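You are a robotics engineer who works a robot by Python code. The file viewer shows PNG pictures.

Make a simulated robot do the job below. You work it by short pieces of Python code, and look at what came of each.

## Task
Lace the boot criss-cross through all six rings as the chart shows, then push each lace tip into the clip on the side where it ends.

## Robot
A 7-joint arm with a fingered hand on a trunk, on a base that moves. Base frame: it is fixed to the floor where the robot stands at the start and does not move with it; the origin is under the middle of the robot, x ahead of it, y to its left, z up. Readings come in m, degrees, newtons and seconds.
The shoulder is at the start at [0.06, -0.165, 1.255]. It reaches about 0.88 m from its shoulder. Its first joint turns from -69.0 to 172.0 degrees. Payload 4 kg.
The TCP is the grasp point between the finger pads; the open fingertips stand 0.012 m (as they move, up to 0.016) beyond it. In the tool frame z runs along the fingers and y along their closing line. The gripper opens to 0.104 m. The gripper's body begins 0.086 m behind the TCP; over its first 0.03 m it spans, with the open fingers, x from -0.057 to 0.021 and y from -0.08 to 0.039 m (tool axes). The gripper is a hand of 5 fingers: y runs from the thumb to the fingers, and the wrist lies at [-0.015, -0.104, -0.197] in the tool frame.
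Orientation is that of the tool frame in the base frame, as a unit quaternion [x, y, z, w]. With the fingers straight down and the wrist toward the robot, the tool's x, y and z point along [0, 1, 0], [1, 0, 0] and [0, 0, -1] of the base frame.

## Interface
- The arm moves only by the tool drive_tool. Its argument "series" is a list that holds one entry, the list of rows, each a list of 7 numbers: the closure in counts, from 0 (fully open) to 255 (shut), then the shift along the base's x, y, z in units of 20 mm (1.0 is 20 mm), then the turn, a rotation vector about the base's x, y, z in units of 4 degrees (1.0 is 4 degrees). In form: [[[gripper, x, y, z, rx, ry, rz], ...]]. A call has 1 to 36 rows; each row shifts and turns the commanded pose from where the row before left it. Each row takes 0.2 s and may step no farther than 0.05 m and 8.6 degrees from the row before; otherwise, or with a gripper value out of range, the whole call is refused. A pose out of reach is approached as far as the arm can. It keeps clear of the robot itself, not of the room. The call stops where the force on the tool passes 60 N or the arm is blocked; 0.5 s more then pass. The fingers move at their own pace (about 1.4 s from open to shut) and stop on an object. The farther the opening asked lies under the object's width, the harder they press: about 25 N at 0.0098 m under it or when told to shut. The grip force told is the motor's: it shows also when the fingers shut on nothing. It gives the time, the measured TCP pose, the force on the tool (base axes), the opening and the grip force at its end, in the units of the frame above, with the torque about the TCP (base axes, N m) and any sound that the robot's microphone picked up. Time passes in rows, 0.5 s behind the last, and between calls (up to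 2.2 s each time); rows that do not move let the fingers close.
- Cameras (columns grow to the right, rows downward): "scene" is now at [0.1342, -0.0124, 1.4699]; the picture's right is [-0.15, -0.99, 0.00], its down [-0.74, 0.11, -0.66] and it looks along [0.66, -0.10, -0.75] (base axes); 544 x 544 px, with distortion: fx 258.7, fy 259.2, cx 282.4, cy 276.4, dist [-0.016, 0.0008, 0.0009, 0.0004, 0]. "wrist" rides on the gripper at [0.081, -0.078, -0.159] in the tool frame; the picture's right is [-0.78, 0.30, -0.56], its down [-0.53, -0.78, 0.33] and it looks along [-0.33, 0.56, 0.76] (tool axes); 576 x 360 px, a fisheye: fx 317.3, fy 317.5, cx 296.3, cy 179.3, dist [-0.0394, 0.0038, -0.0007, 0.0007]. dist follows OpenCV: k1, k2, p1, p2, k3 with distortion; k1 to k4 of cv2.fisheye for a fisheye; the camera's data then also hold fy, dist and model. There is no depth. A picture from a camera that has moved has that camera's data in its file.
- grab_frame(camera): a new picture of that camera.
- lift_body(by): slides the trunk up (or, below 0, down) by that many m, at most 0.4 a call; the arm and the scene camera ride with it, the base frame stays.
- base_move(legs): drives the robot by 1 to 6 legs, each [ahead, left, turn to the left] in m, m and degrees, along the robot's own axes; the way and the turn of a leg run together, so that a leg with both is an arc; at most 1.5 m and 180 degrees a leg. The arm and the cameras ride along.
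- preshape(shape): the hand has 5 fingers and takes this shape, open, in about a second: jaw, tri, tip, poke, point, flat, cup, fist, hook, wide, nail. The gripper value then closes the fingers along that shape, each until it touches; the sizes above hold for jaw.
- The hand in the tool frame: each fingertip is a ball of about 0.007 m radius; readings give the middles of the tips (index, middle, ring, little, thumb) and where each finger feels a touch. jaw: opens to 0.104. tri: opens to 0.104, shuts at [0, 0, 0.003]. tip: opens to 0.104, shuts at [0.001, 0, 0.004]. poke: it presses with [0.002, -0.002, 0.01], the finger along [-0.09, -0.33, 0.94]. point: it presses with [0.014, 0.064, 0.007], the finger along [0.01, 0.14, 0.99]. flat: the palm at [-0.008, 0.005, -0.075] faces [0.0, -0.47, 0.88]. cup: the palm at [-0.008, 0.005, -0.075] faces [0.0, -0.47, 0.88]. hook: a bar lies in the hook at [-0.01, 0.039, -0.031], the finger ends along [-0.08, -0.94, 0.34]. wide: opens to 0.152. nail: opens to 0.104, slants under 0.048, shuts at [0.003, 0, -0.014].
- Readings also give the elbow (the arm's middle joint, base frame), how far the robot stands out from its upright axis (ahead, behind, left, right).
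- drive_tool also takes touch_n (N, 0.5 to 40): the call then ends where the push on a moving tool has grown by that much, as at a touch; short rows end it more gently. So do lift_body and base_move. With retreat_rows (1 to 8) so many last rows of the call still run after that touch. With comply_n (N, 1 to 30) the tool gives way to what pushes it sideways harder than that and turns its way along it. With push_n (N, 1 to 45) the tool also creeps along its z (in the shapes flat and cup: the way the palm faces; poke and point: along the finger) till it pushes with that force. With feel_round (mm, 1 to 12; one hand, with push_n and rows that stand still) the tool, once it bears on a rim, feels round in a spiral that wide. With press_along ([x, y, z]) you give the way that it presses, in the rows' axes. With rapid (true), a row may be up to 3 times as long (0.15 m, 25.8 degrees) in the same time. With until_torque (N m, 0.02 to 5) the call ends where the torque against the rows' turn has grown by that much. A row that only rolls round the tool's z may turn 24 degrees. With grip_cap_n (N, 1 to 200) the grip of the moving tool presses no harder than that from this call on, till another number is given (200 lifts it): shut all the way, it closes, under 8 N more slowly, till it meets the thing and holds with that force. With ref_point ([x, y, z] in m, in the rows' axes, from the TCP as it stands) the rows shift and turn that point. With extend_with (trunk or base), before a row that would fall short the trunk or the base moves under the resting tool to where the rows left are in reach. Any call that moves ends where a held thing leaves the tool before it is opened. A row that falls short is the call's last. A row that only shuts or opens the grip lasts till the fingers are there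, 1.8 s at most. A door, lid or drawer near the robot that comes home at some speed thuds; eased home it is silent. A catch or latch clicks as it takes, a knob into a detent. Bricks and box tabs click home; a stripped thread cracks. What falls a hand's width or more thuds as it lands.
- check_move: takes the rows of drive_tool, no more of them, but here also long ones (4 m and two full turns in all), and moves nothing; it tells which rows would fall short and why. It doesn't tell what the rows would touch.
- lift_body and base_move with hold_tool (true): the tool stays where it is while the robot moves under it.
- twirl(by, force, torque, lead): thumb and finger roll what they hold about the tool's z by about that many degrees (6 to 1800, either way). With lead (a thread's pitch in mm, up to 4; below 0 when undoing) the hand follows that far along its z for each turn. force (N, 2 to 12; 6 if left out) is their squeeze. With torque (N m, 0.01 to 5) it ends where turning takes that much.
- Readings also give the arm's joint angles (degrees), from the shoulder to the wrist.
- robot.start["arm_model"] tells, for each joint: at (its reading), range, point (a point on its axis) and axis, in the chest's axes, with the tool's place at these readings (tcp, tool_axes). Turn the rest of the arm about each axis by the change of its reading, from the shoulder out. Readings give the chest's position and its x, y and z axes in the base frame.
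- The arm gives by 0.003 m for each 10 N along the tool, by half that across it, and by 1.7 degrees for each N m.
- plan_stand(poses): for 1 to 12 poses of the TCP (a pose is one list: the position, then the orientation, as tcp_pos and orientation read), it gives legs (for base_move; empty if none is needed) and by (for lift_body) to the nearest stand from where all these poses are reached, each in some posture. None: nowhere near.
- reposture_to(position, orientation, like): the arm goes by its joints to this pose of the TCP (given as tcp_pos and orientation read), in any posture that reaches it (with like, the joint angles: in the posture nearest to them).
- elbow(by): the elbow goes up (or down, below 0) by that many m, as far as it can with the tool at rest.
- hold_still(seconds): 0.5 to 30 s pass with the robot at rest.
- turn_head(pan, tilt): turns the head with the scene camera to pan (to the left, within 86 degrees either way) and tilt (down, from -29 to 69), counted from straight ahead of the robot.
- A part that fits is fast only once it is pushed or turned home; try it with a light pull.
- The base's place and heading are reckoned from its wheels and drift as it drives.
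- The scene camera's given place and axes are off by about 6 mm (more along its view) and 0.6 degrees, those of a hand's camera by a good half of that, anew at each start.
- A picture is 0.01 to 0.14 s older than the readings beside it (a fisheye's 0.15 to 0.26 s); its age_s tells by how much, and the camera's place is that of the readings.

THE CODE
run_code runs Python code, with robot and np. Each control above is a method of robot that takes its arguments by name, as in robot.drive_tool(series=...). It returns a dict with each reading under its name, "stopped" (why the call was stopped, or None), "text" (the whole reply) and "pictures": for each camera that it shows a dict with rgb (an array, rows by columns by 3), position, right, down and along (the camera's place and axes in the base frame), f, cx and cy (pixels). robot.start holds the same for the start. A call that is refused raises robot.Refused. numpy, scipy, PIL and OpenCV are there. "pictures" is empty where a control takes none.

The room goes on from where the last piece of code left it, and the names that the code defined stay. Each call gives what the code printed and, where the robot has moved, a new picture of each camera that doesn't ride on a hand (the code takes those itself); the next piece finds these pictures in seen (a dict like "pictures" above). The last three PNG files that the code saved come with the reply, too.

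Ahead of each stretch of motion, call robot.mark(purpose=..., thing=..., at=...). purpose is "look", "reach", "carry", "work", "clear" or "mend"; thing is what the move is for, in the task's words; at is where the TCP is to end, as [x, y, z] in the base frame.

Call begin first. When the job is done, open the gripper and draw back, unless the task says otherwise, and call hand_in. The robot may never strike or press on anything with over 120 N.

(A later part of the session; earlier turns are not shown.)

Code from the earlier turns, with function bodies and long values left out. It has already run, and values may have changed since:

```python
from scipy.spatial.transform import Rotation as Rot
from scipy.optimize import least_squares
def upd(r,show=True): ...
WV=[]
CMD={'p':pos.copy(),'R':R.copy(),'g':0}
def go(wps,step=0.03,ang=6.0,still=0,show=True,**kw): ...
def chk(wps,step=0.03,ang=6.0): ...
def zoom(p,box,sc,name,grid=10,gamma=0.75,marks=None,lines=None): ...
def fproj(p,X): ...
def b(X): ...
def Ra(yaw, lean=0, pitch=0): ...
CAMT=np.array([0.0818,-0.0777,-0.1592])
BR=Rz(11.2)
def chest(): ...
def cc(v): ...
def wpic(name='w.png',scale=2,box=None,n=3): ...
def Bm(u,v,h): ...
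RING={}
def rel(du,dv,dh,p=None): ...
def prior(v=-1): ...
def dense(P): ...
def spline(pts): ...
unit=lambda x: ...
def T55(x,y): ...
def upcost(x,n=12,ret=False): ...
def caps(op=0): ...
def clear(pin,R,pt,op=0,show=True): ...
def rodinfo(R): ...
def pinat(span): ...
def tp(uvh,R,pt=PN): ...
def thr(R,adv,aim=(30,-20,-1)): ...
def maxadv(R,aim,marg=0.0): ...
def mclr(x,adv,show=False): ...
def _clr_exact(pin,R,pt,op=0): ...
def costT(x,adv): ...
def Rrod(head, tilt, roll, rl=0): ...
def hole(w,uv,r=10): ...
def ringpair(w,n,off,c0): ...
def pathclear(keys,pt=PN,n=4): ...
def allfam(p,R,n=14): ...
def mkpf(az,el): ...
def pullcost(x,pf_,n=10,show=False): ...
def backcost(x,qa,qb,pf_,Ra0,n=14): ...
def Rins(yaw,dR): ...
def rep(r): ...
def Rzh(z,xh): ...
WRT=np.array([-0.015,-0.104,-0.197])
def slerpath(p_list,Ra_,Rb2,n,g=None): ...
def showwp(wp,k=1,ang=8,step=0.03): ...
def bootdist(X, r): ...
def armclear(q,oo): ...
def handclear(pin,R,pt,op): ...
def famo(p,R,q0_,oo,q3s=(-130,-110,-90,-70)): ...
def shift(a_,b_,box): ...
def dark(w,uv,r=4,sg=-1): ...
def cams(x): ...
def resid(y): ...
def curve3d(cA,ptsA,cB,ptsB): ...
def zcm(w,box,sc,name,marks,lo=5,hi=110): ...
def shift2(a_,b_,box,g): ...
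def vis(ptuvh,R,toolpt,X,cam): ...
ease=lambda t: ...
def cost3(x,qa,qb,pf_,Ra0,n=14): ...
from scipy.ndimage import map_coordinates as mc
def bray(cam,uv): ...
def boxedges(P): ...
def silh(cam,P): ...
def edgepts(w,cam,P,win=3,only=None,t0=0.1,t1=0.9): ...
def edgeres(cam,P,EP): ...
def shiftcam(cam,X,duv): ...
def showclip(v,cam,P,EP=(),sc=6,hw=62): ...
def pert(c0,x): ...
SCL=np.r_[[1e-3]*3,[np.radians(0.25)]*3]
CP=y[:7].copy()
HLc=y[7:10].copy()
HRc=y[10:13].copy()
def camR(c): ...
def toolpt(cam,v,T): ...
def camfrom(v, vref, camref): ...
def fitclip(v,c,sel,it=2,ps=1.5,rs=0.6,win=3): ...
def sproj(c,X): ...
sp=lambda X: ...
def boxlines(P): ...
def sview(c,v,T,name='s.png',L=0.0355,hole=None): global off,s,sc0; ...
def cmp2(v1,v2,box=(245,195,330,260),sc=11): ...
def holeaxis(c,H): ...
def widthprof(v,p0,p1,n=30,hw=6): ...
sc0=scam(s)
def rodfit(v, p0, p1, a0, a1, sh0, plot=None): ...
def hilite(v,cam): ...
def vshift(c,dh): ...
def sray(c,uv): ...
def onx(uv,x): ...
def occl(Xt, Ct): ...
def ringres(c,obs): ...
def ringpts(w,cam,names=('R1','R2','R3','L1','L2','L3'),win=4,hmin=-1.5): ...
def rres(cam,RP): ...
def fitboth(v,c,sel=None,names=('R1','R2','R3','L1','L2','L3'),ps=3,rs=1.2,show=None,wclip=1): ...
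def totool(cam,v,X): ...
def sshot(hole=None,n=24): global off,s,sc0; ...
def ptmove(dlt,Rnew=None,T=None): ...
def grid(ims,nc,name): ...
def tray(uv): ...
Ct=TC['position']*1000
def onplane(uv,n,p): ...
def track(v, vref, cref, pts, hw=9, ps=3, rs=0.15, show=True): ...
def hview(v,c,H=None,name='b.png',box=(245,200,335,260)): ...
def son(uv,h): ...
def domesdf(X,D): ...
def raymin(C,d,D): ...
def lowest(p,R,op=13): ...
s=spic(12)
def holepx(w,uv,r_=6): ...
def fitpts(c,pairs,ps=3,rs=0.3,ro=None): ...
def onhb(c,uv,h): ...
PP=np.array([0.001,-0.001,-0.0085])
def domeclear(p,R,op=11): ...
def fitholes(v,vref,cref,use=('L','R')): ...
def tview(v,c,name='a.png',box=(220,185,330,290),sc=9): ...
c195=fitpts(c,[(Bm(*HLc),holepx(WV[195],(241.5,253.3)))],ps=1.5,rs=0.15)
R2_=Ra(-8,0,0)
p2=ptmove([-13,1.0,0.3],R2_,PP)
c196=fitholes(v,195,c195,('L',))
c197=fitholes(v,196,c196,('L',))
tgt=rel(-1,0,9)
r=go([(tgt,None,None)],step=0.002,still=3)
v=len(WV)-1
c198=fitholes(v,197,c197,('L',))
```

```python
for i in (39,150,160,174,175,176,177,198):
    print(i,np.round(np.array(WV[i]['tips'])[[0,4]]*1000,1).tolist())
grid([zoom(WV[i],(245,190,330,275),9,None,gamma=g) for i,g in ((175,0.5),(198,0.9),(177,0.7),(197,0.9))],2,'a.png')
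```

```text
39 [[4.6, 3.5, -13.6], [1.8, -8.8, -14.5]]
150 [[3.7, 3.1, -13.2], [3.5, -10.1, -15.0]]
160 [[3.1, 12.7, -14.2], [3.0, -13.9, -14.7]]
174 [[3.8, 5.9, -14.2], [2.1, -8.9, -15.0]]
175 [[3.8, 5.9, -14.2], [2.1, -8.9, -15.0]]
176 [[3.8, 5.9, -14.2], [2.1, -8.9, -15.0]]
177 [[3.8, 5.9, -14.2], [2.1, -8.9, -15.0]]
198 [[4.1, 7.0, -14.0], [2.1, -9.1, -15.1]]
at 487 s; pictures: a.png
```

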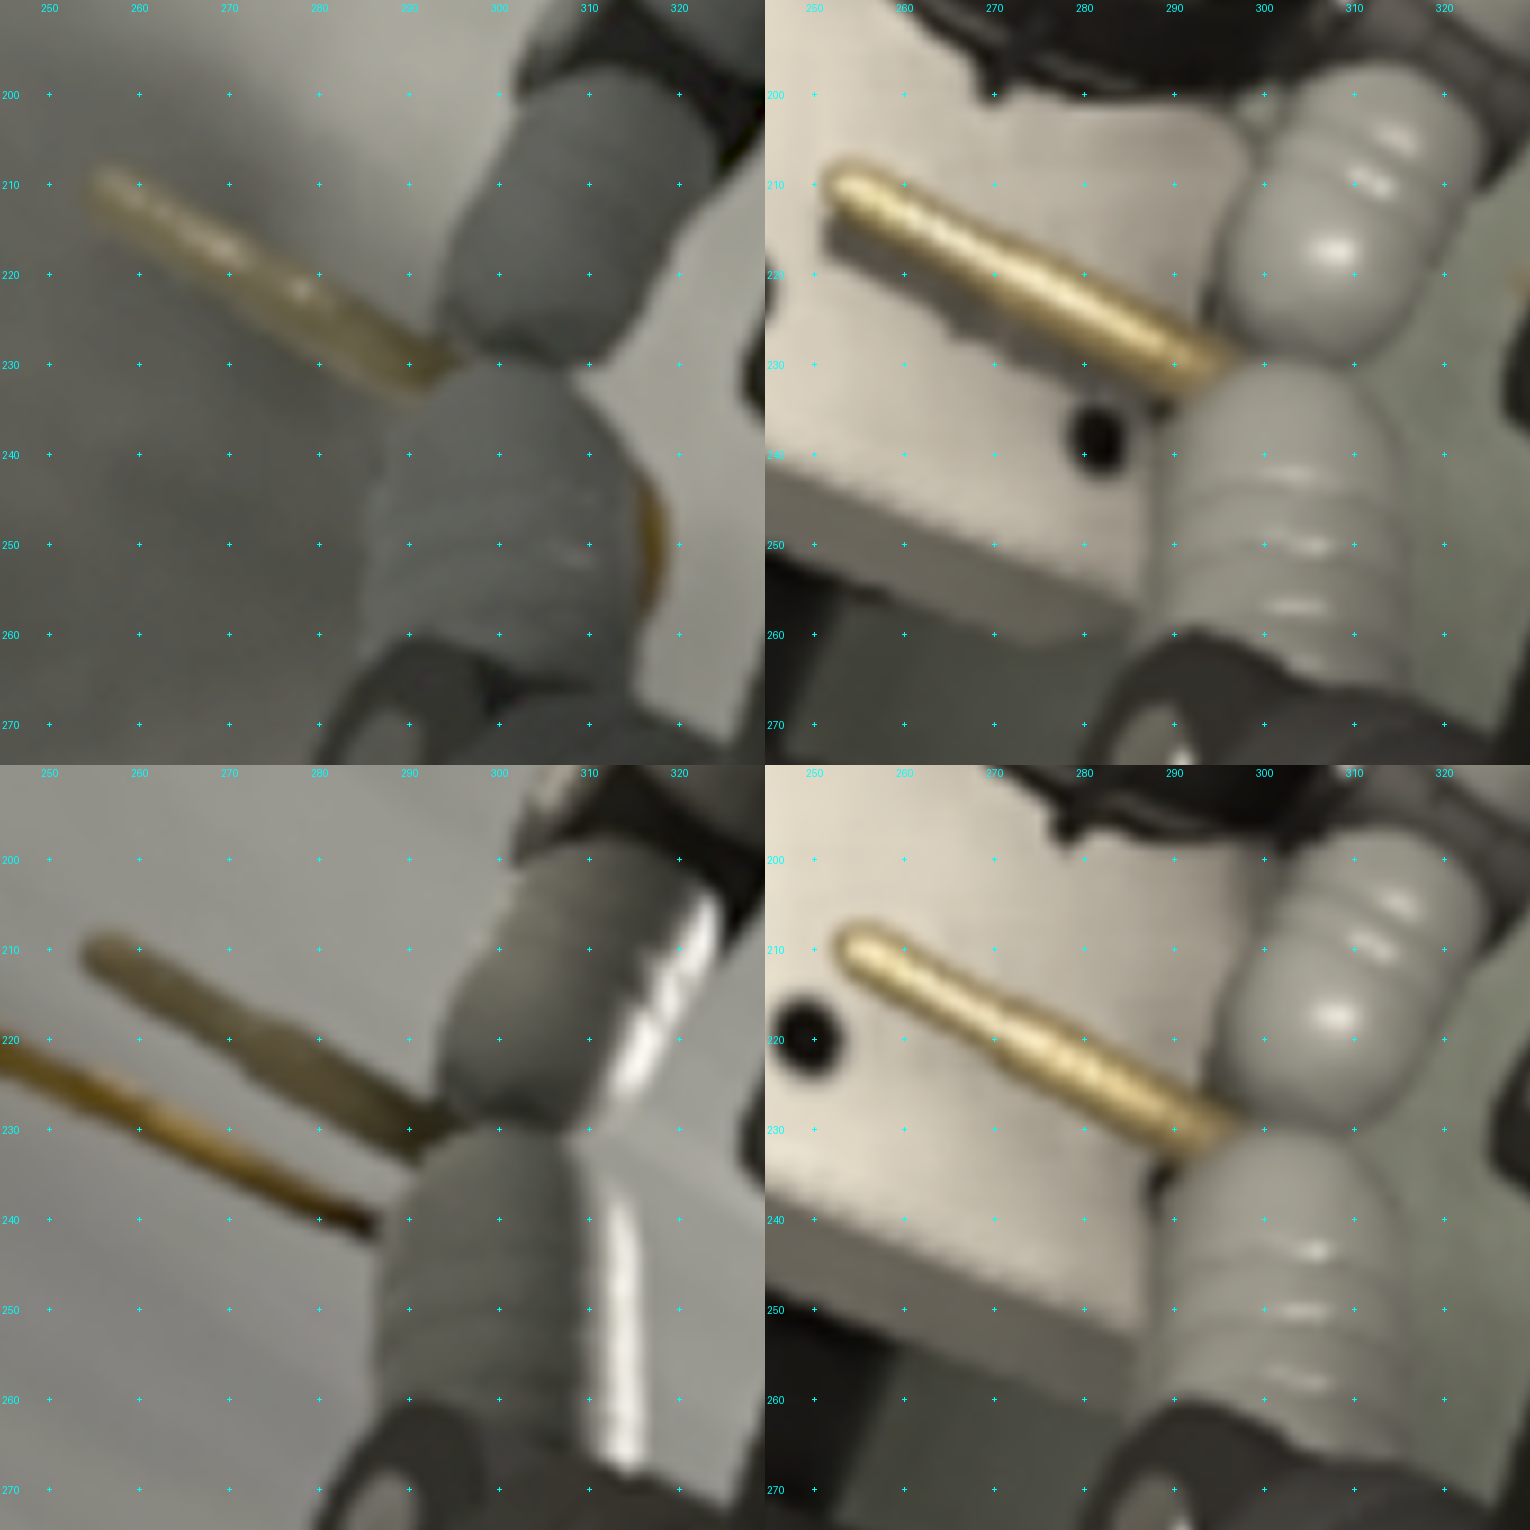

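```python
T=[]
for i in range(5):
    r=robot.hold_still(seconds=0.5);upd(r,False);T.append([r['touch'][0],r['touch'][4]]);
print(np.round(np.mean(np.array(T,float),0)*1000,1),r['width'],r['fingertips'][0],r['fingertips'][4])
w=wpic(None,n=12);v=len(WV)-1
grid([zoom(WV[i],(245,190,330,275),9,None,gamma=0.9) for i in (198,v)],2,'a.png')
d_=WV[v]['rgb'].astype(float)-WV[198]['rgb'];print(np.abs(d_[200:235,248:295]).mean(),np.abs(d_[240:260,240:270]).mean())
```

```text
[[-0.2  1.  -7.9]
 [ 0.1 -2.8 -8.1]] 0.001 [0.0041, 0.007, -0.014] [0.0021, -0.0091, -0.0151]
WV 199 given-cmd [-0.7  3.8  0.9]
3.7335359675785207 2.033888888888889
at 490 s; pictures: scene, a.png
```

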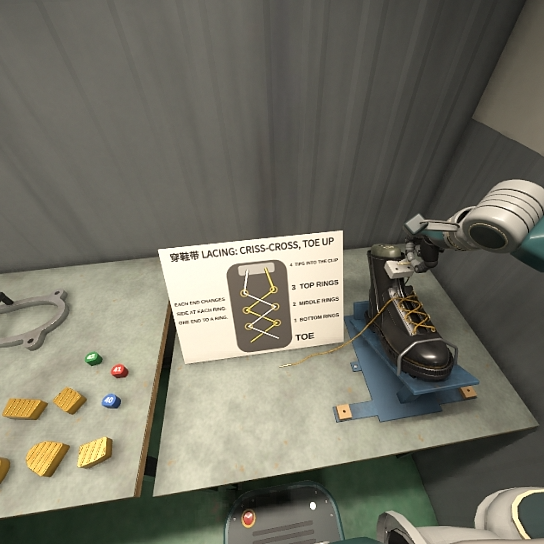

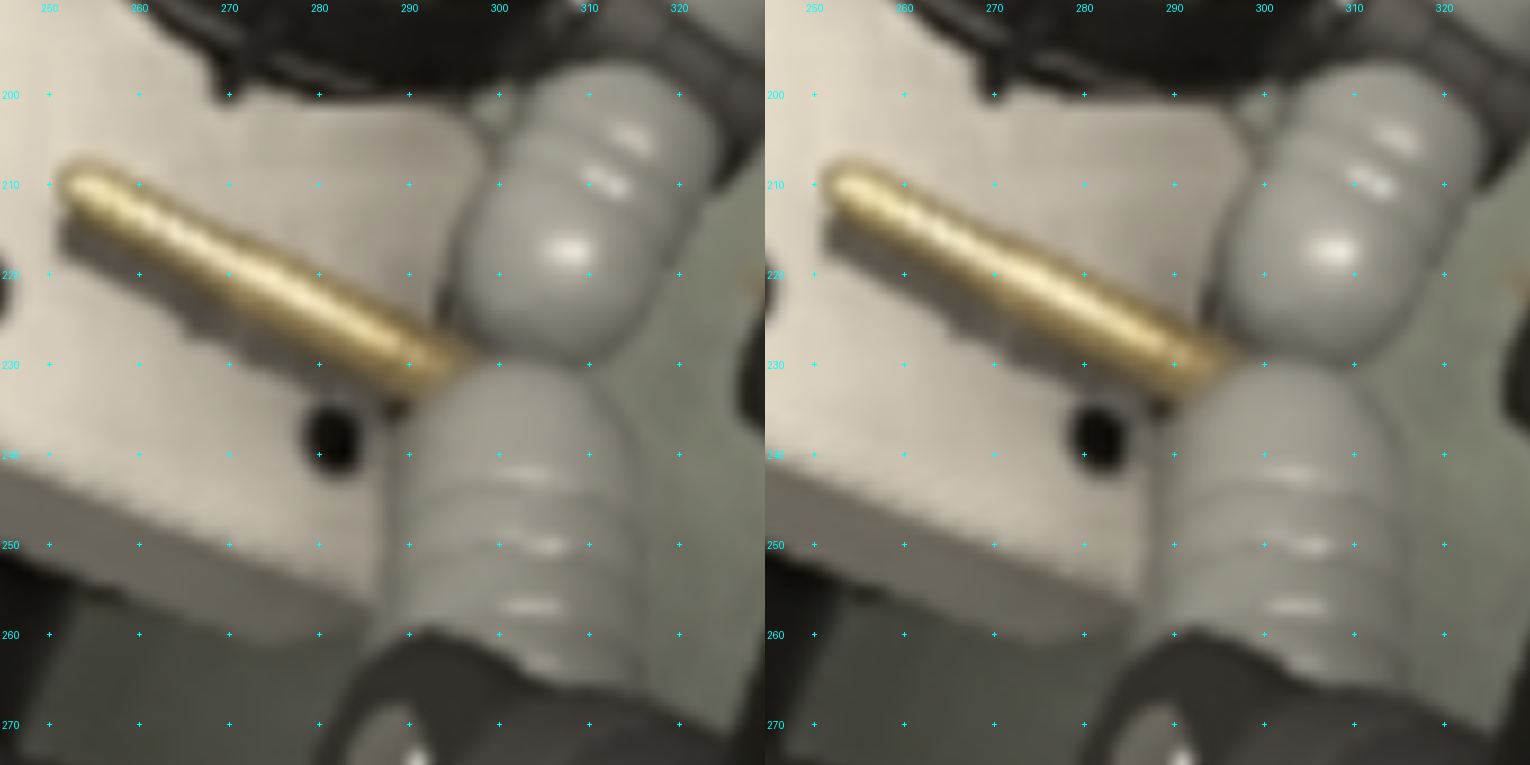

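```python
apex=np.array([250.9,208.8])
Tp=onplane(apex,np.array([0,0,1.]),(0,0,-8.0))/1000;PR=np.array([0,-0.001,-0.008]);dR=unit(Tp-PR);print(Tp,dR,np.linalg.norm(Tp*1000-Ct))
print('196 ends',onplane((252.5,215.8),np.array([0,0,1.]),(0,0,-9.3)),onplane((306,231),np.array([0,0,1.]),(0,0,-9.3)))
for yaw in (106,116,126,136,146,156):
    R_=Rins(yaw,dR);Pn=Tp*1000;tc=Bm(HRc[0],HRc[1],47)-R_@Tp;Cs=R_.T@(sc0['position']-tc)*1000
    print(yaw,[float(occl(Pn+dR*k,Cs)[0]) for k in (5,0,-6,-12,-18)],'cam',np.round(b(tc+R_@CAMT)),'wr',np.round(b(tc+R_@WRT)))
o,Rb_=chest()
def carrypath(yaw,n=26,hend=52):
    Rt=Rins(yaw,dR);R_a=CMD['R'].copy();rv=Rot.from_matrix(Rt@R_a.T).as_rotvec();P_a=b(CMD['p']+R_a@PR)
    dl=np.array([3,1,3.])
    f=spline([Bm(*P_a),Bm(71,-21,64),Bm(68,-20,80),Bm(67.5,-17,88),Bm(*(np.array([HRc[0],HRc[1],hend+34.3])-dl))]);wp=[]
    for t in np.linspace(0,1,n+1)[1:]:
        a=0.5*(t+t*t*(3-2*t));R_=Rot.from_rotvec(rv*a).as_matrix()@R_a;wp.append((f(t)-R_@PR,R_,None))
    return wp
wp=carrypath(140);showwp(wp,k=2,ang=8.5)
print([np.round(b(p+R@Tp)).astype(int).tolist() for p,R,g in wp[::3]])
```

```text
[ 0.0347 -0.002  -0.008 ] [ 0.9995 -0.03    0.    ] 175.30386587222569
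196 ends [32.7376 -5.8265 -9.3   ] [-1.912   3.5861 -9.3   ]
106 [-7.5, -7.0, -4.9, -3.4, -6.9] cam [ -54. -127.   -2.] wr [ -83. -165.   94.]
116 [-1.8, -3.7, -6.2, -6.7, -6.4] cam [ -33. -147.   -2.] wr [ -54. -189.   94.]
126 [2.8, 0.2, -2.9, -4.3, -4.1] cam [  -8. -163.   -2.] wr [ -22. -208.   94.]
136 [6.3, 3.4, 0.6, -0.7, -1.6] cam [  19. -174.   -2.] wr [  14. -221.   94.]
146 [9.3, 6.7, 4.4, 2.5, 0.6] cam [  47. -180.   -2.] wr [  50. -228.   94.]
156 [12.6, 10.3, 7.7, 5.0, 2.3] cam [  77. -182.   -2.] wr [  88. -228.   94.]
1 [ 38  90 -36 124  62 -60  44] tcp [ 73 -21  45] cam [-14  69 194] wr [-49 -25 232] elb [-325 -187  224] g [ 0.03 -0.09  1.  ]
3 [ 36  96 -39 126  58 -46  43] tcp [ 74 -21  49] cam [-39  64 183] wr [-67 -32 222] elb [-346 -186  252] g [ 0.08 -0.2   0.98]
5 [ 35 102 -45 128  49 -31  44] tcp [ 75 -21  53] cam [-66  54 165] wr [-86 -43 206] elb [-366 -183  277] g [ 0.15 -0.32  0.94]
7 [ 41 105 -56 128  32 -17  49] tcp [ 76 -21  57] cam [-91  36 141] wr [-102  -61  186] elb [-383 -180  284] g [ 0.25 -0.43  0.87]
9 [ 62 105 -79 125  10  -4  55] tcp [ 76 -21  60] cam [-109   11  113] wr [-112  -84  164] elb [-403 -181  257] g [ 0.37 -0.52  0.77]
11 [  93  106 -108  121    3   10   46] tcp [ 76 -20  64] cam [-118  -20   83] wr [-114 -110  141] elb [-418 -179  213] g [ 0.5  -0.57  0.65]
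13 [ 106  106 -121  114    6   26   30] tcp [ 76 -19  69] cam [-115  -54   55] wr [-106 -138  120] elb [-416 -179  191] g [ 0.63 -0.57  0.52]
15 [ 112  103 -128  107    8   42   18] tcp [ 76 -18  73] cam [-102  -88   31] wr [ -90 -165  105] elb [-399 -181  188] g [ 0.76 -0.53  0.38]
17 [ 115   99 -133   99   10   56    7] tcp [ 75 -16  78] cam [ -79 -118   15] wr [ -67 -188   96] elb [-372 -185  195] g [ 0.85 -0.45  0.26]
19 [ 115   92 -136   92   12   69   -3] tcp [ 74 -14  84] cam [ -51 -143    7] wr [ -41 -206   93] elb [-339 -187  209] g [ 0.93 -0.34  0.16]
21 [ 114   86 -138   85   13   80  -12] tcp [ 73 -12  87] cam [ -21 -161    3] wr [ -15 -217   95] elb [-307 -185  223] g [ 0.97 -0.23  0.08]
23 [ 111   81 -138   80   12   88  -20] tcp [ 72 -10  87] cam [   6 -172    2] wr [   8 -224   96] elb [-279 -180  233] g [ 0.99 -0.12  0.03]
25 [ 109   77 -138   75   12   93  -26] tcp [72 -8 83] cam [  27 -178   -1] wr [  25 -226   95] elb [-257 -175  237] g [ 1.   -0.03 -0.  ]
err 0.0 maxdq [17.  3. 16.  4. 11.  8.  8.]
[[74, 14, 50], [68, 13, 53], [62, 12, 54], [56, 8, 53], [52, 1, 50], [52, -5, 49], [56, -11, 51], [61, -14, 54], [66, -15, 51]]
at 490 s; pictures: none, as the robot has not moved
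```

```python
def carrypath(yaw,n=30,hend=52):
    Rt=Rins(yaw,dR);R_a=CMD['R'].copy();rv=Rot.from_matrix(Rt@R_a.T).as_rotvec();P_a=b(CMD['p']+R_a@PR)
    dl=np.array([2,2,3.])
    f=spline([Bm(*P_a),Bm(71,-22,67),Bm(68,-21,84),Bm(67.5,-18,90),Bm(*(np.array([HRc[0],HRc[1],hend+34.7])-dl))]);wp=[]
    for t in np.linspace(0,1,n+1)[1:]:
        a=0.4*t+0.6*t*t*(3-2*t);R_=Rot.from_rotvec(rv*a).as_matrix()@R_a;wp.append((f(t)-R_@PR,R_,None))
    return wp
wp=carrypath(138);chk(wp,ang=8.5)
robot.mark(purpose='carry',thing='right lace tip to the right clip hole',at=wp[-1][0].tolist())
r=go(wp,ang=8.5,still=3);rep(r)
w=wpic('w.png',n=12);v=len(WV)-1
sshot();zoom(s,(385,240,430,285),18,'s.png',marks=list(sp(np.array([Bm(*HRc),Bm(*HLc)]))),lines=[sp(np.array([Bm(*HRc),Bm(HRc[0],HRc[1],85)]))])
```

```text
30 every row is in reach
fingertips at the last pose, as now bent (base frame): [[0.789, -0.053, 1.068], [0.778, -0.093, 1.079], [0.776, -0.101, 1.096], [0.774, -0.106, 1.108], [0.802, -0.062, 1.069]]
t 496.2 stop None p [0.8017, -0.0438, 1.0707] F [0.2, -0.8, -0.7] w 0.0009 g 2.7 q [103.4, 80.8, -128.2, 78.4, 8.7, 89.9, -23.4] elb [0.4946, -0.2775, 1.2149]
  err mm [-0.9  3.8  0.3] deg [ 0.28 -0.73  0.19]
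    mean force: [0.09, 0.01, -0.25]
    moment: [0.04, 0.0, -0.04]
    width: 0.0009
    grasp_force: 2.7
    fingertips: [[0.0041, 0.007, -0.014], [-0.0085, -0.0037, -0.0535], [-0.0241, -0.006, -0.0612], [-0.0371, -0.0072, -0.0657], [0.0021, -0.0091, -0.0151]]
    touch: [[0.0002, 0.0008, -0.0084], -, -, -, [-0.0002, -0.0025, -0.0083]]
WV 200 given-cmd [0.4 4.2 3. ]
off [-0.4093 -0.4075]
at 496 s; pictures: scene, w.png, s.png
```

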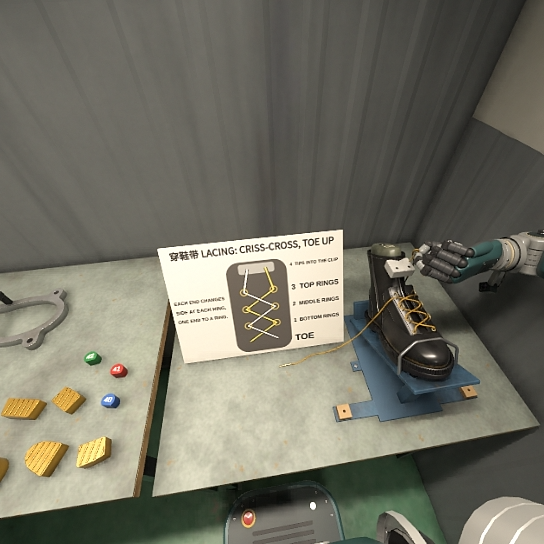

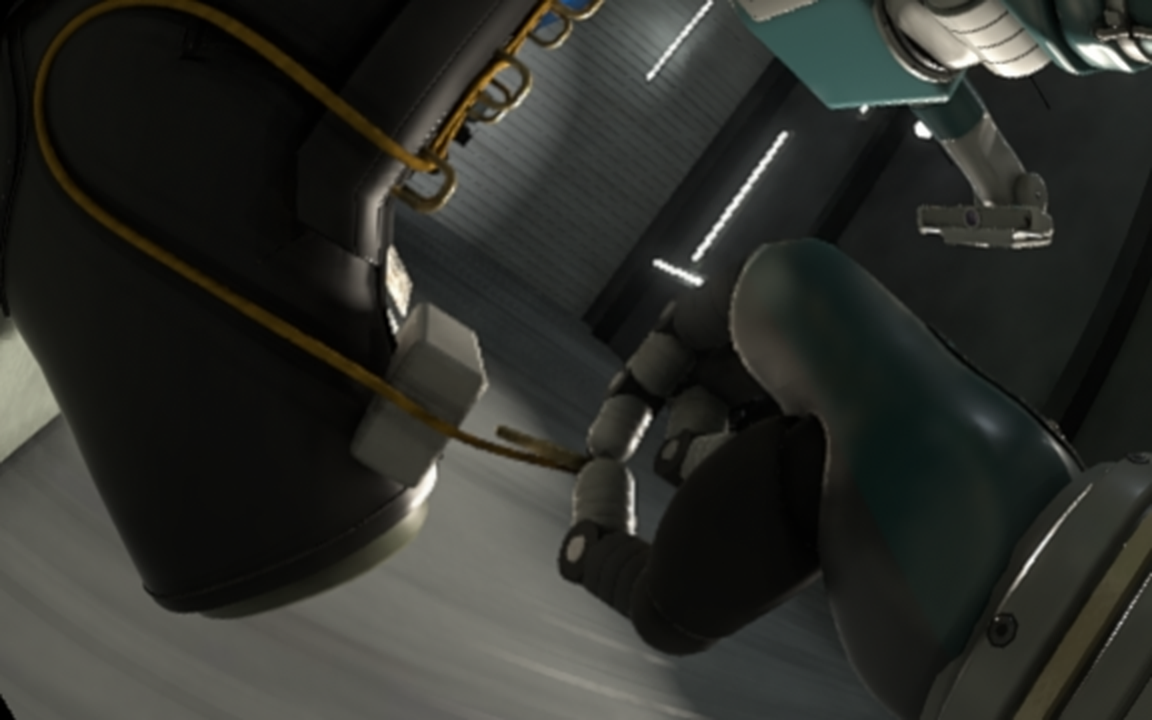

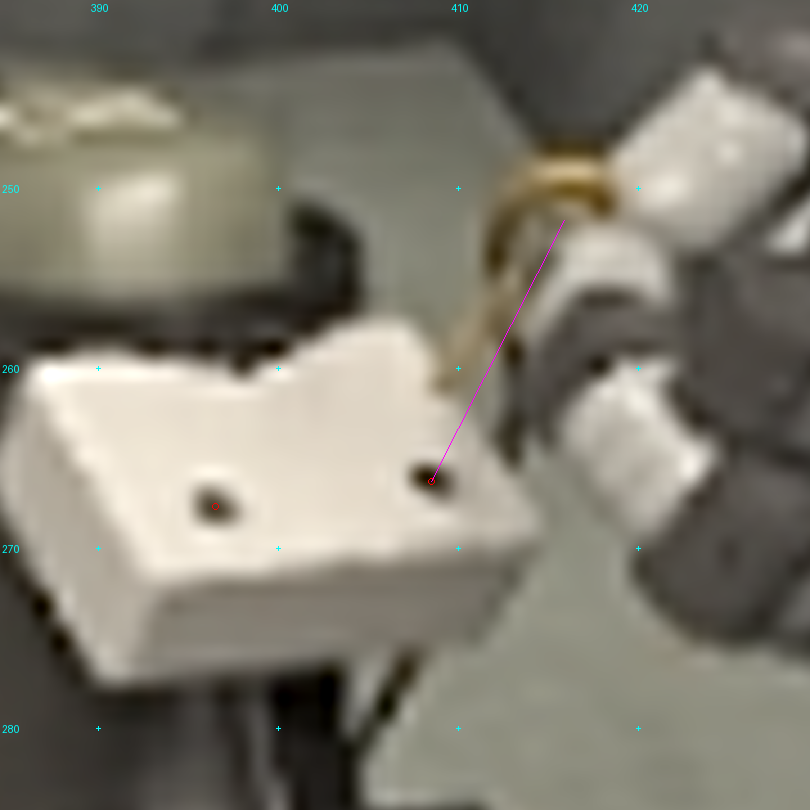

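```python
c=cc(200);c['position']=c['position']+prior(200)+BR@np.array([3,0,2.5])/1000
ls=[fproj(c,dense(RING[n])) for n in ['L2','L3','R2','R3']]+[fproj(c,np.array([Bm(*(A+(B_-A)*t)) for t in np.linspace(0,1,5)])) for A,B_,_ in silh(c,CP).values()]
zoom(WV[200],(165,0,330,260),5,'a.png',gamma=0.55,lines=ls)
zoom(WV[200],(170,140,320,260),8,'b.png',gamma=0.55)
zoom(s,(402,244,424,272),36,'s.png',grid=2,gamma=1.0)
```

```text
at 496 s; pictures: a.png, b.png, s.png
```

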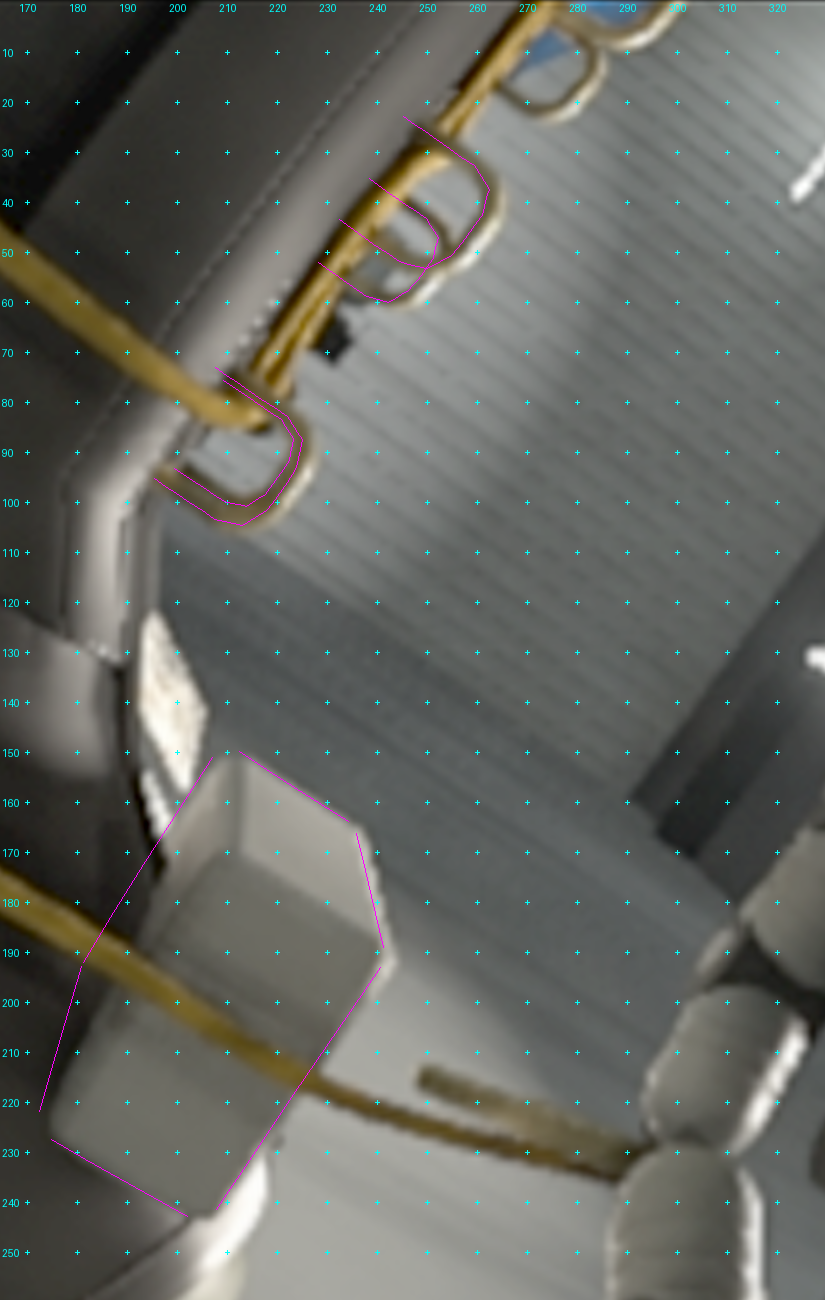

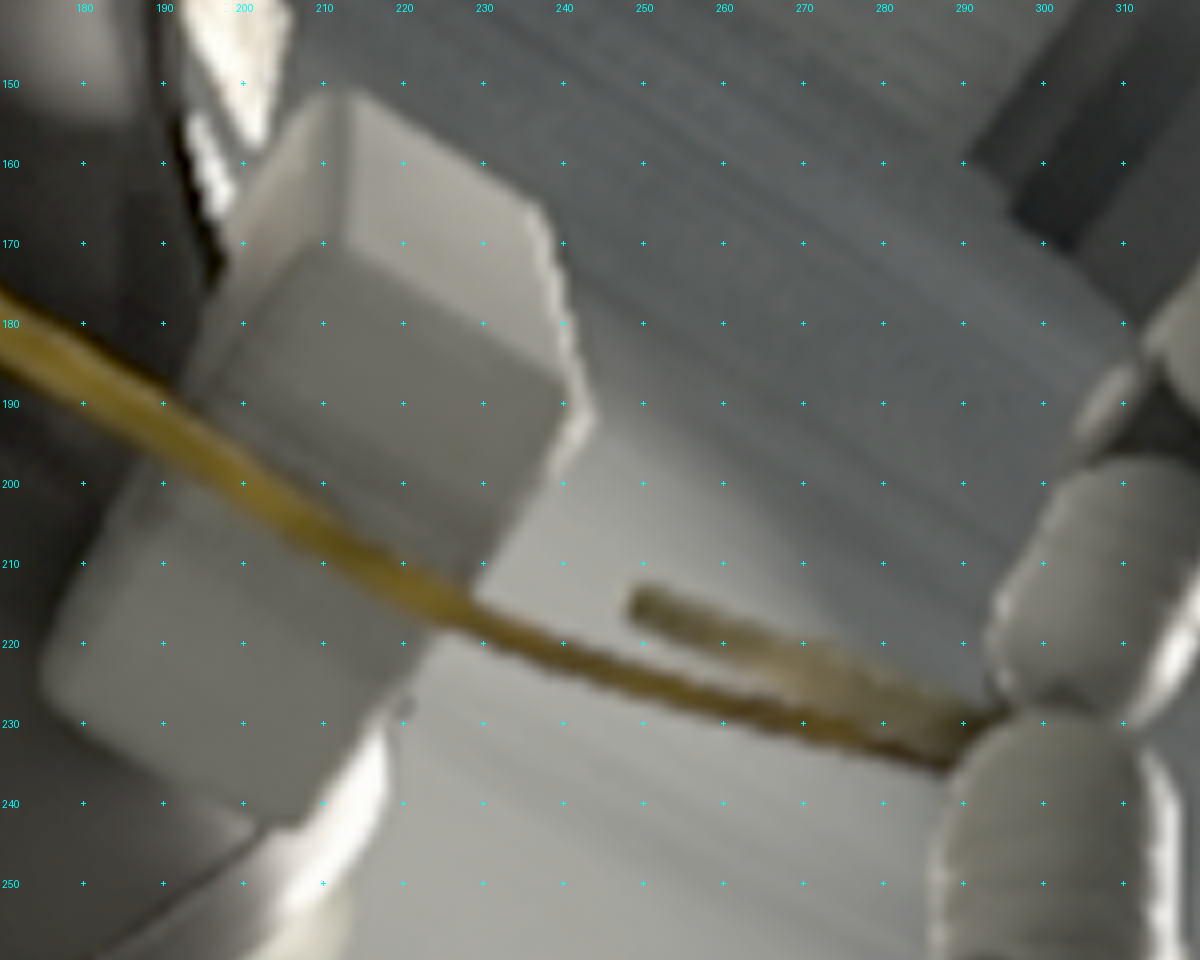

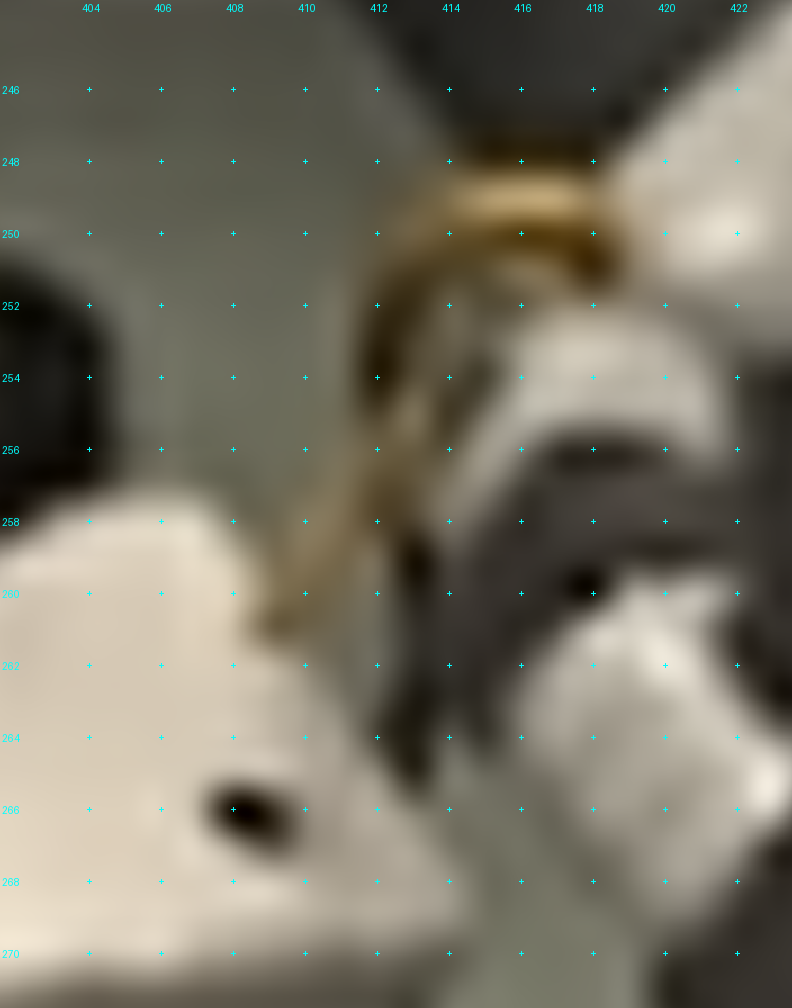

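```python
print(list(silh(c,CP).keys()))
SV2={(2,0,1):(0.1,0.9),(2,1,0):(0.15,0.9),(0,0,1):(0.3,0.6)}
ro200={'R3':{'t':(223.6,97),'b':(203,100.3)},'R2':{'a':(258,31.2),'t':(260.5,48),'b':(244,49.3)},'L1':{'b':(268,19.3),'t':(282,18)},'L2':{'b':(238,58),'t':(249.5,56.7)},'R1':{'b':(284,6.2)}}
def fitman(v,c,ro,sel,ps=3,rs=0.3,eb=-0.4):
    c1=c;x=np.zeros(7)
    for it in range(2):
        EP=edgepts(WV[v],c1,CP,3,sel)
        def f(x):
            cm=pert(c,x[:6]*SCL);return np.r_[ringres(cm,ro)/0.6 if ro else [],(edgeres(cm,CP,EP)-x[6])/0.4,x[:3]/ps,x[3:6]*0.25/rs,(x[6]-eb)/0.4]
        x=least_squares(f,x,loss='soft_l1').x;c1=pert(c,x[:6]*SCL)
    print(np.round(x[:3]@BR,2),np.round(x[3:6]@BR*0.25,2),round(x[6],2),'cam',np.round(b(c1['position']),1),np.round(ringres(c1,ro),1) if ro else '',np.round(edgeres(c1,CP,EP),1));return c1,EP
c200,EP=fitman(200,c,ro200,SV2)
def tri2(cw_,uw,us):
    C1,D1=bray(cw_,uw);C2,d2=sray(sc0,us);C2=b(C2);d2=d2@BR;k=np.linalg.lstsq(np.c_[D1[0],-d2],C2-C1,rcond=None)[0]
    return C1+D1[0]*k[0],k[0],np.linalg.norm(C1+D1[0]*k[0]-C2-d2*k[1])
print('point',tri2(c200,(248.0,214.6),(408.7,261.7)))
def onwplane(cw_,u1,u2,us):
    C1,D1=bray(cw_,np.array([u1,u2]));n_=np.cross(D1[0],D1[1]);C2,d2=sray(sc0,us);C2=b(C2);d2=d2@BR;return C2+d2*((C1-C2)@n_)/(d2@n_)
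for us in [(408.7,261.7),(410,259.5),(411.7,257.2),(413.5,254.8)]: print(us,np.round(onwplane(c200,(248,214.6),(290,231),us),1))
print('pinch by TC',b(toolpt(c200,200,np.array([0,-0.001,-0.0083]))),sp(toolpt(c200,200,np.array([0,-0.001,-0.0083]))))
ls=[fproj(c200,dense(RING[n])) for n in ['L1','L2','L3','R1','R2','R3']]+[fproj(c200,np.array([Bm(*(A+(B_-A)*t)) for t in np.linspace(0,1,5)])) for A,B_,_ in silh(c200,CP).values()]+[holeaxis(c200,HRc)]
zoom(WV[200],(165,0,330,260),5,'a.png',grid=0,gamma=0.55,lines=ls,marks=[u for _,u in EP])
```

```text
[(0, 0, 1), (0, 1, 0), (1, 0, 1), (1, 1, 0), (2, 0, 1), (2, 1, 0)]
[ 0.2   0.72 -0.85] [-0.09 -0.31 -0.21] -0.23 cam [  26.2 -172.8    1.8] [ 0.4 -0.4  0.5 -0.2  1.   0.4 -1.  -0.1  0.2 -0.1] [-0.4 -0.1 -0.1 -0.4 -0.2 -0.2 -0.2 -0.2 -0.2 -0.2 -0.3 -0.1 -0.1 -0.2 -0.3]
point (array([ 74.7327, -12.4277,  53.8064]), np.float64(175.40598208390946), np.float64(1.1537499857131814))
(408.7, 261.7) [ 74.9 -12.7  52. ]
(410, 259.5) [ 73.9 -12.2  59.8]
(411.7, 257.2) [ 72.6 -12.3  67.8]
(413.5, 254.8) [ 71.2 -12.4  75.9]
pinch by TC [ 70.4353 -11.7008  88.2911] [[415.6177 250.6657]]
at 496 s; pictures: a.png
```

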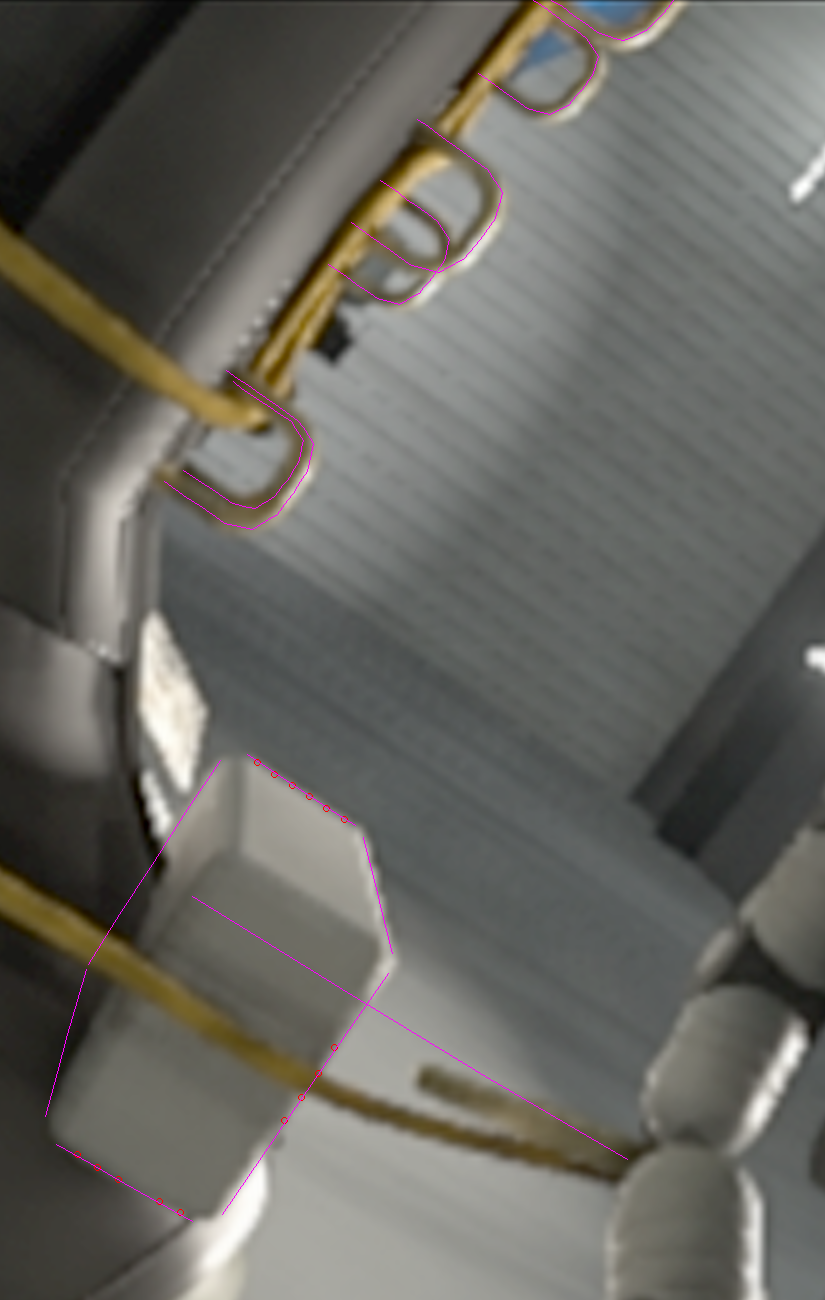

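```python
P0=np.array([74.75,-12.45,53.8]);P1=np.array([70.0,-12.35,88.0]);dB=unit(P0-P1)
Tp=totool(c200,200,Bm(*P0));dR=unit(Tp-totool(c200,200,Bm(*P1)));print(Tp,dR)
def upright(dB):
    ax=np.cross(dB,[0,0,-1.]);return Rot.from_rotvec(BR@unit(ax)*np.arcsin(np.linalg.norm(ax))).as_matrix()@CMD['R']
Rn_=upright(dB);dl=np.array([HRc[0],HRc[1],45.5])-P0
wp=[(ptmove([dl[0],dl[1],dl[2]+3],Rn_),Rn_,None),(ptmove(dl,Rn_),Rn_,None,0.001)]
robot.mark(purpose='carry',thing='right lace tip over the clip hole',at=wp[-1][0].tolist())
r=go(wp,ang=1.5,still=3);rep(r)
w=wpic(None,n=12);v=len(WV)-1
TP2=[(-25,20,4),(-5,-20,3),(5,-20,4),(3,20,5),(25,-20,3),(35,-20,4),(62,24,21),(62,24,41),(62,-24,41),(97,-24,21),(97,-24,41)]
c201=track(v,200,c200,TP2);c201,EP=fitman(v,c201,None,SV2,ps=0.7,rs=0.05)
hview(v,c201,box=(225,185,315,250))
sshot()
def sview2(H=None,box=(402,246,424,274)):
    H=HRc if H is None else H
    a=zoom(s,box,30,None,grid=2,gamma=1.0);a2=zoom(s,box,30,None,grid=0,gamma=1.0,marks=list(sp(np.array([Bm(*H),Bm(H[0],H[1],52)]))),lines=[sp(np.array([Bm(*H),Bm(H[0],H[1],85)]))]);grid([a,a2],2,'s.png')
sview2();print(b(toolpt(c201,v,Tp)))
```

```text
[ 0.0345 -0.0053 -0.0064] [ 0.9897 -0.1206  0.0769]
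t 498.7 stop None p [0.8024, -0.0459, 1.0625] F [-0.2, 0.1, 0.0] w 0.0008 g 2.9 q [102.9, 80.1, -128.5, 77.4, 8.7, 90.1, -16.1] elb [0.496, -0.275, 1.2138]
  err mm [-0.9  2.9  0.9] deg [ 0.05 -0.75  0.11]
    mean force: [-0.1, 0.15, -0.06]
    moment: [0.01, 0.04, 0.0]
    width: 0.0008
    grasp_force: 2.9
    fingertips: [[0.0041, 0.007, -0.014], [-0.0085, -0.0037, -0.0535], [-0.0241, -0.006, -0.0612], [-0.0371, -0.0072, -0.0657], [0.0021, -0.0091, -0.0151]]
    touch: [[-0.0008, 0.0009, -0.0079], -, -, -, [0.0004, -0.0035, -0.0073]]
WV 201 given-cmd [1.2 4.4 2. ]
track dx [ 3.13  3.29 -0.01] rot [-0.06 -0.07 -0.03] res [6.1 7.7 5.2 7.8 7.9 2.  4.1 4.1 1.1 0.3 0.2] [0 0 0 0 0 0 1 1 0 1 1]
[-1.38  0.18 -0.51] [ 0. -0.  0.] -1.21 cam [  16.7 -170.7    0.4]  [-0.8 -0.9 -1.4 -1.6 -1.2 -1.4 -1.3 -1.1 -1.2 -1.3 -1.4 -1.3 -1.3 -1.3  0.9 -1.3]
off [-0.3888 -0.4008]
[ 72.1928 -10.3536  45.0018]
at 499 s; pictures: scene, b.png, s.png
```

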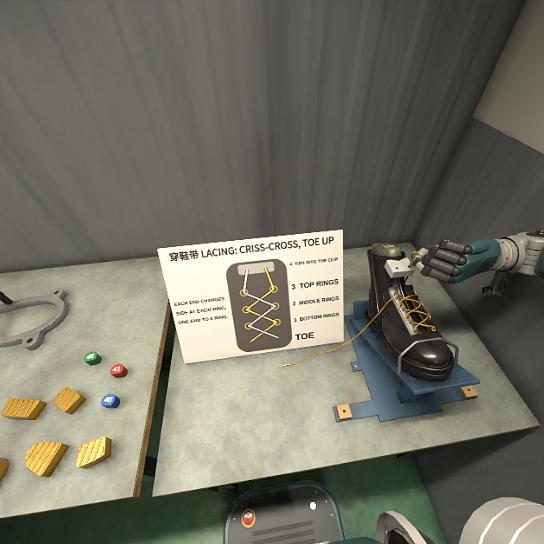

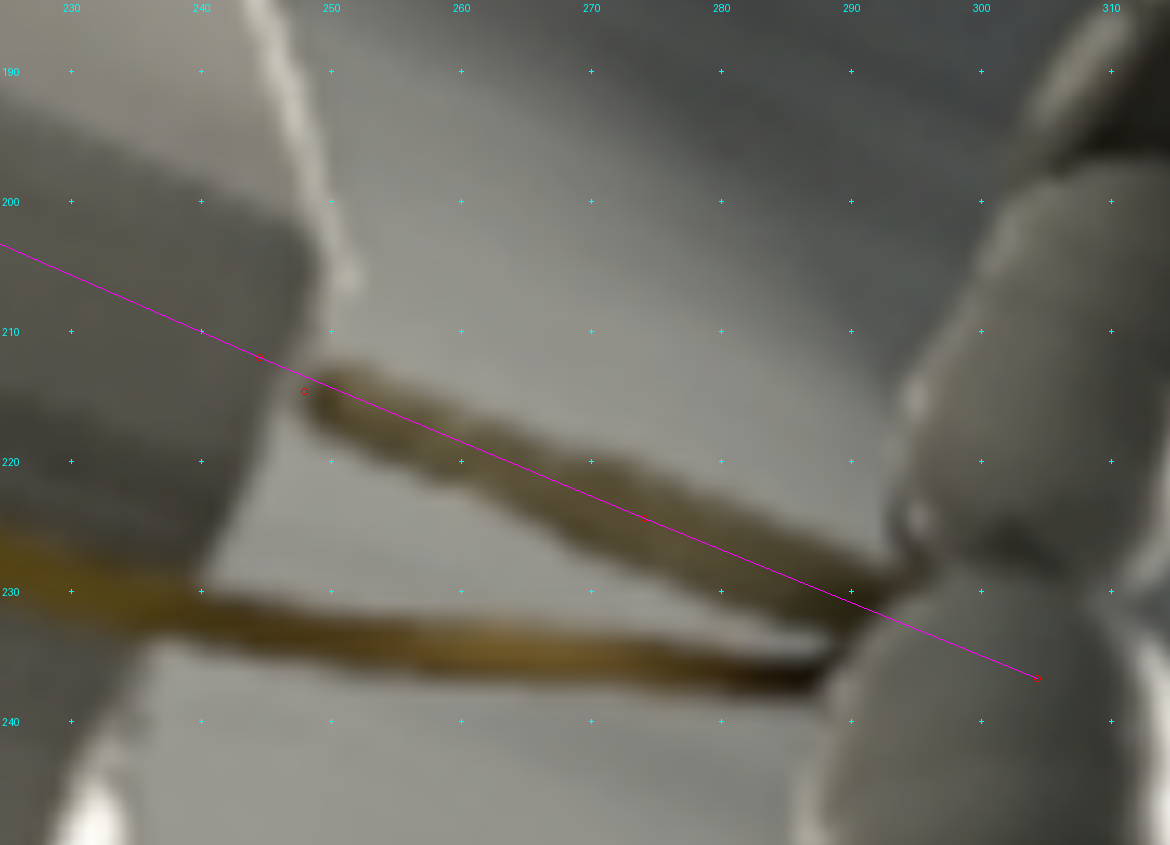

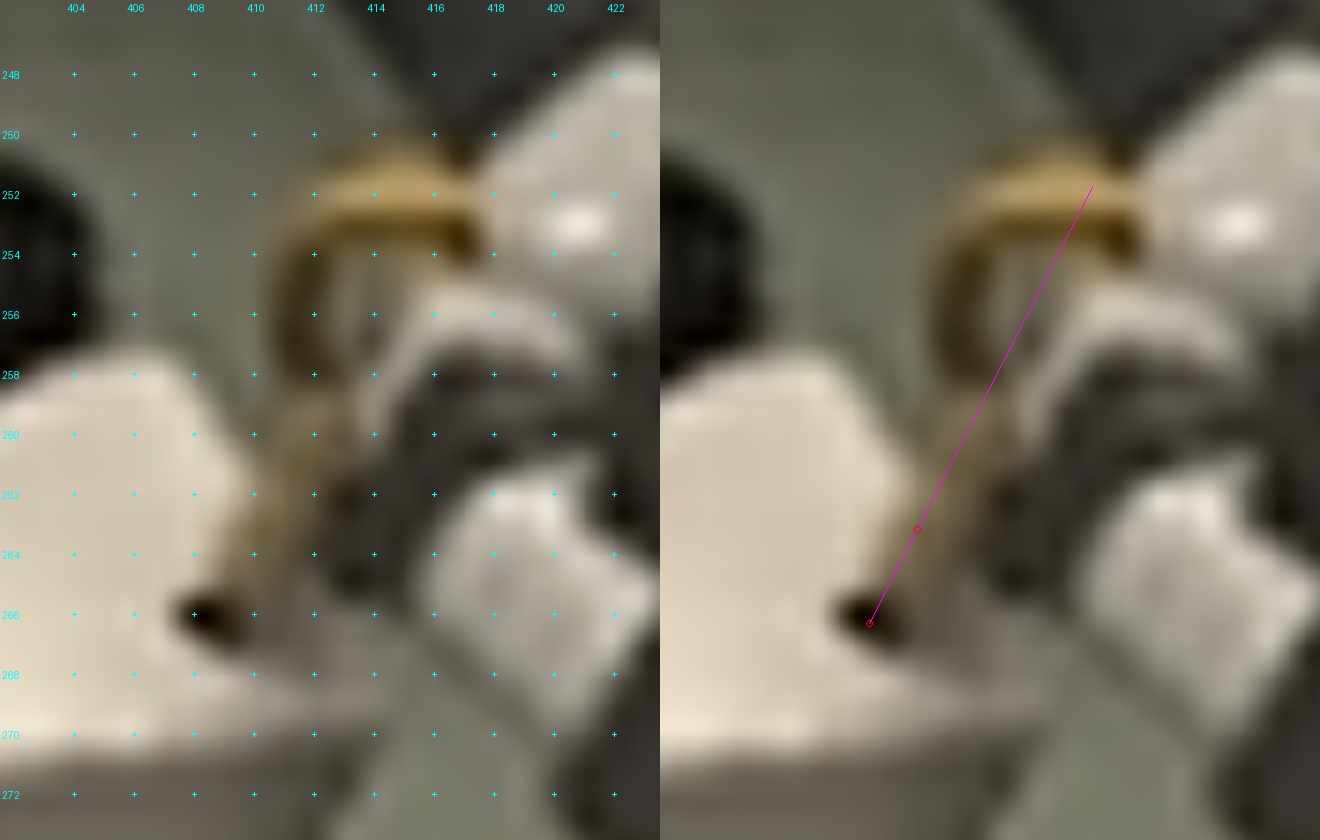

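```python
c201,EP=fitman(201,camfrom(201,200,c200),None,SV2,ps=1.0,rs=0.08,eb=-0.25)
S201=rodfit(201,(249,215),(290,231),4,32,21);ap=S201[0]-22.7*S201[1];print(ap)
def schroma(H=None,hs=(47,50,53,56,59,62)):
    H=HRc if H is None else H
    im=s['rgb'].astype(float);ch=((im[...,0]+im[...,1])/2-im[...,2])/(im.mean(2)+10);out=[]
    C,_=sray(sc0,(0,0));d=unit((np.array(H)-b(C))*[1,1,0]);lat=np.array([d[1],-d[0],0])
    for h in hs:
        ss=np.arange(-6,6.01,0.1);uv=sp(np.array([Bm(*(np.array([H[0],H[1],h])+lat*a)) for a in ss]));pr=mc(ch,[uv[:,1],uv[:,0]],order=3);wg=np.clip(pr-(pr.min()+pr.max())/2,0,None);out.append((ss*wg).sum()/wg.sum())
    print('scene lateral (mm, along',np.round(lat,2),')',np.round(out,2));return lat,np.array(out)
lat,so=schroma()
C,D=bray(c201,ap);print([np.round(C+D[0]*L,2) for L in (174,175,176)])
C,D=bray(c201,S201[0]+25*S201[1]);print([np.round(C+D[0]*L,2) for L in (183,185)])
ls=[fproj(c201,dense(RING[n])) for n in ['L1','L2','L3','R1','R2','R3']]+[fproj(c201,np.array([Bm(*(A+(B_-A)*t)) for t in np.linspace(0,1,5)])) for A,B_,_ in silh(c201,CP).values()]+[holeaxis(c201,HRc)]
zoom(WV[201],(165,0,330,270),5,'a.png',grid=0,gamma=0.55,lines=ls,marks=[u for _,u in EP])
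```

```text
[ 0.34 -0.2  -1.07] [ 0. -0.  0.] -0.36 cam [  15.3 -174.3   -0.3]  [-0.  -0.1 -0.7 -0.6 -0.3 -0.5 -0.5 -0.2 -0.4 -0.5 -0.5 -0.3 -0.4 -0.4 -0.4]
201 shoulder [268.02 222.45] slope 21.16 w [6.04 7.9  0.96]
[246.8539 214.2516]
scene lateral (mm, along [-0.68 -0.73  0.  ] ) [1.14 0.89 1.33 2.06 1.36 0.61]
[array([ 70.46, -15.15,  43.45]), array([ 70.77, -14.24,  43.71]), array([ 71.09, -13.33,  43.96])]
[array([ 69.84, -15.09,  71.64]), array([ 70.44, -13.35,  72.43])]
at 499 s; pictures: a.png
```

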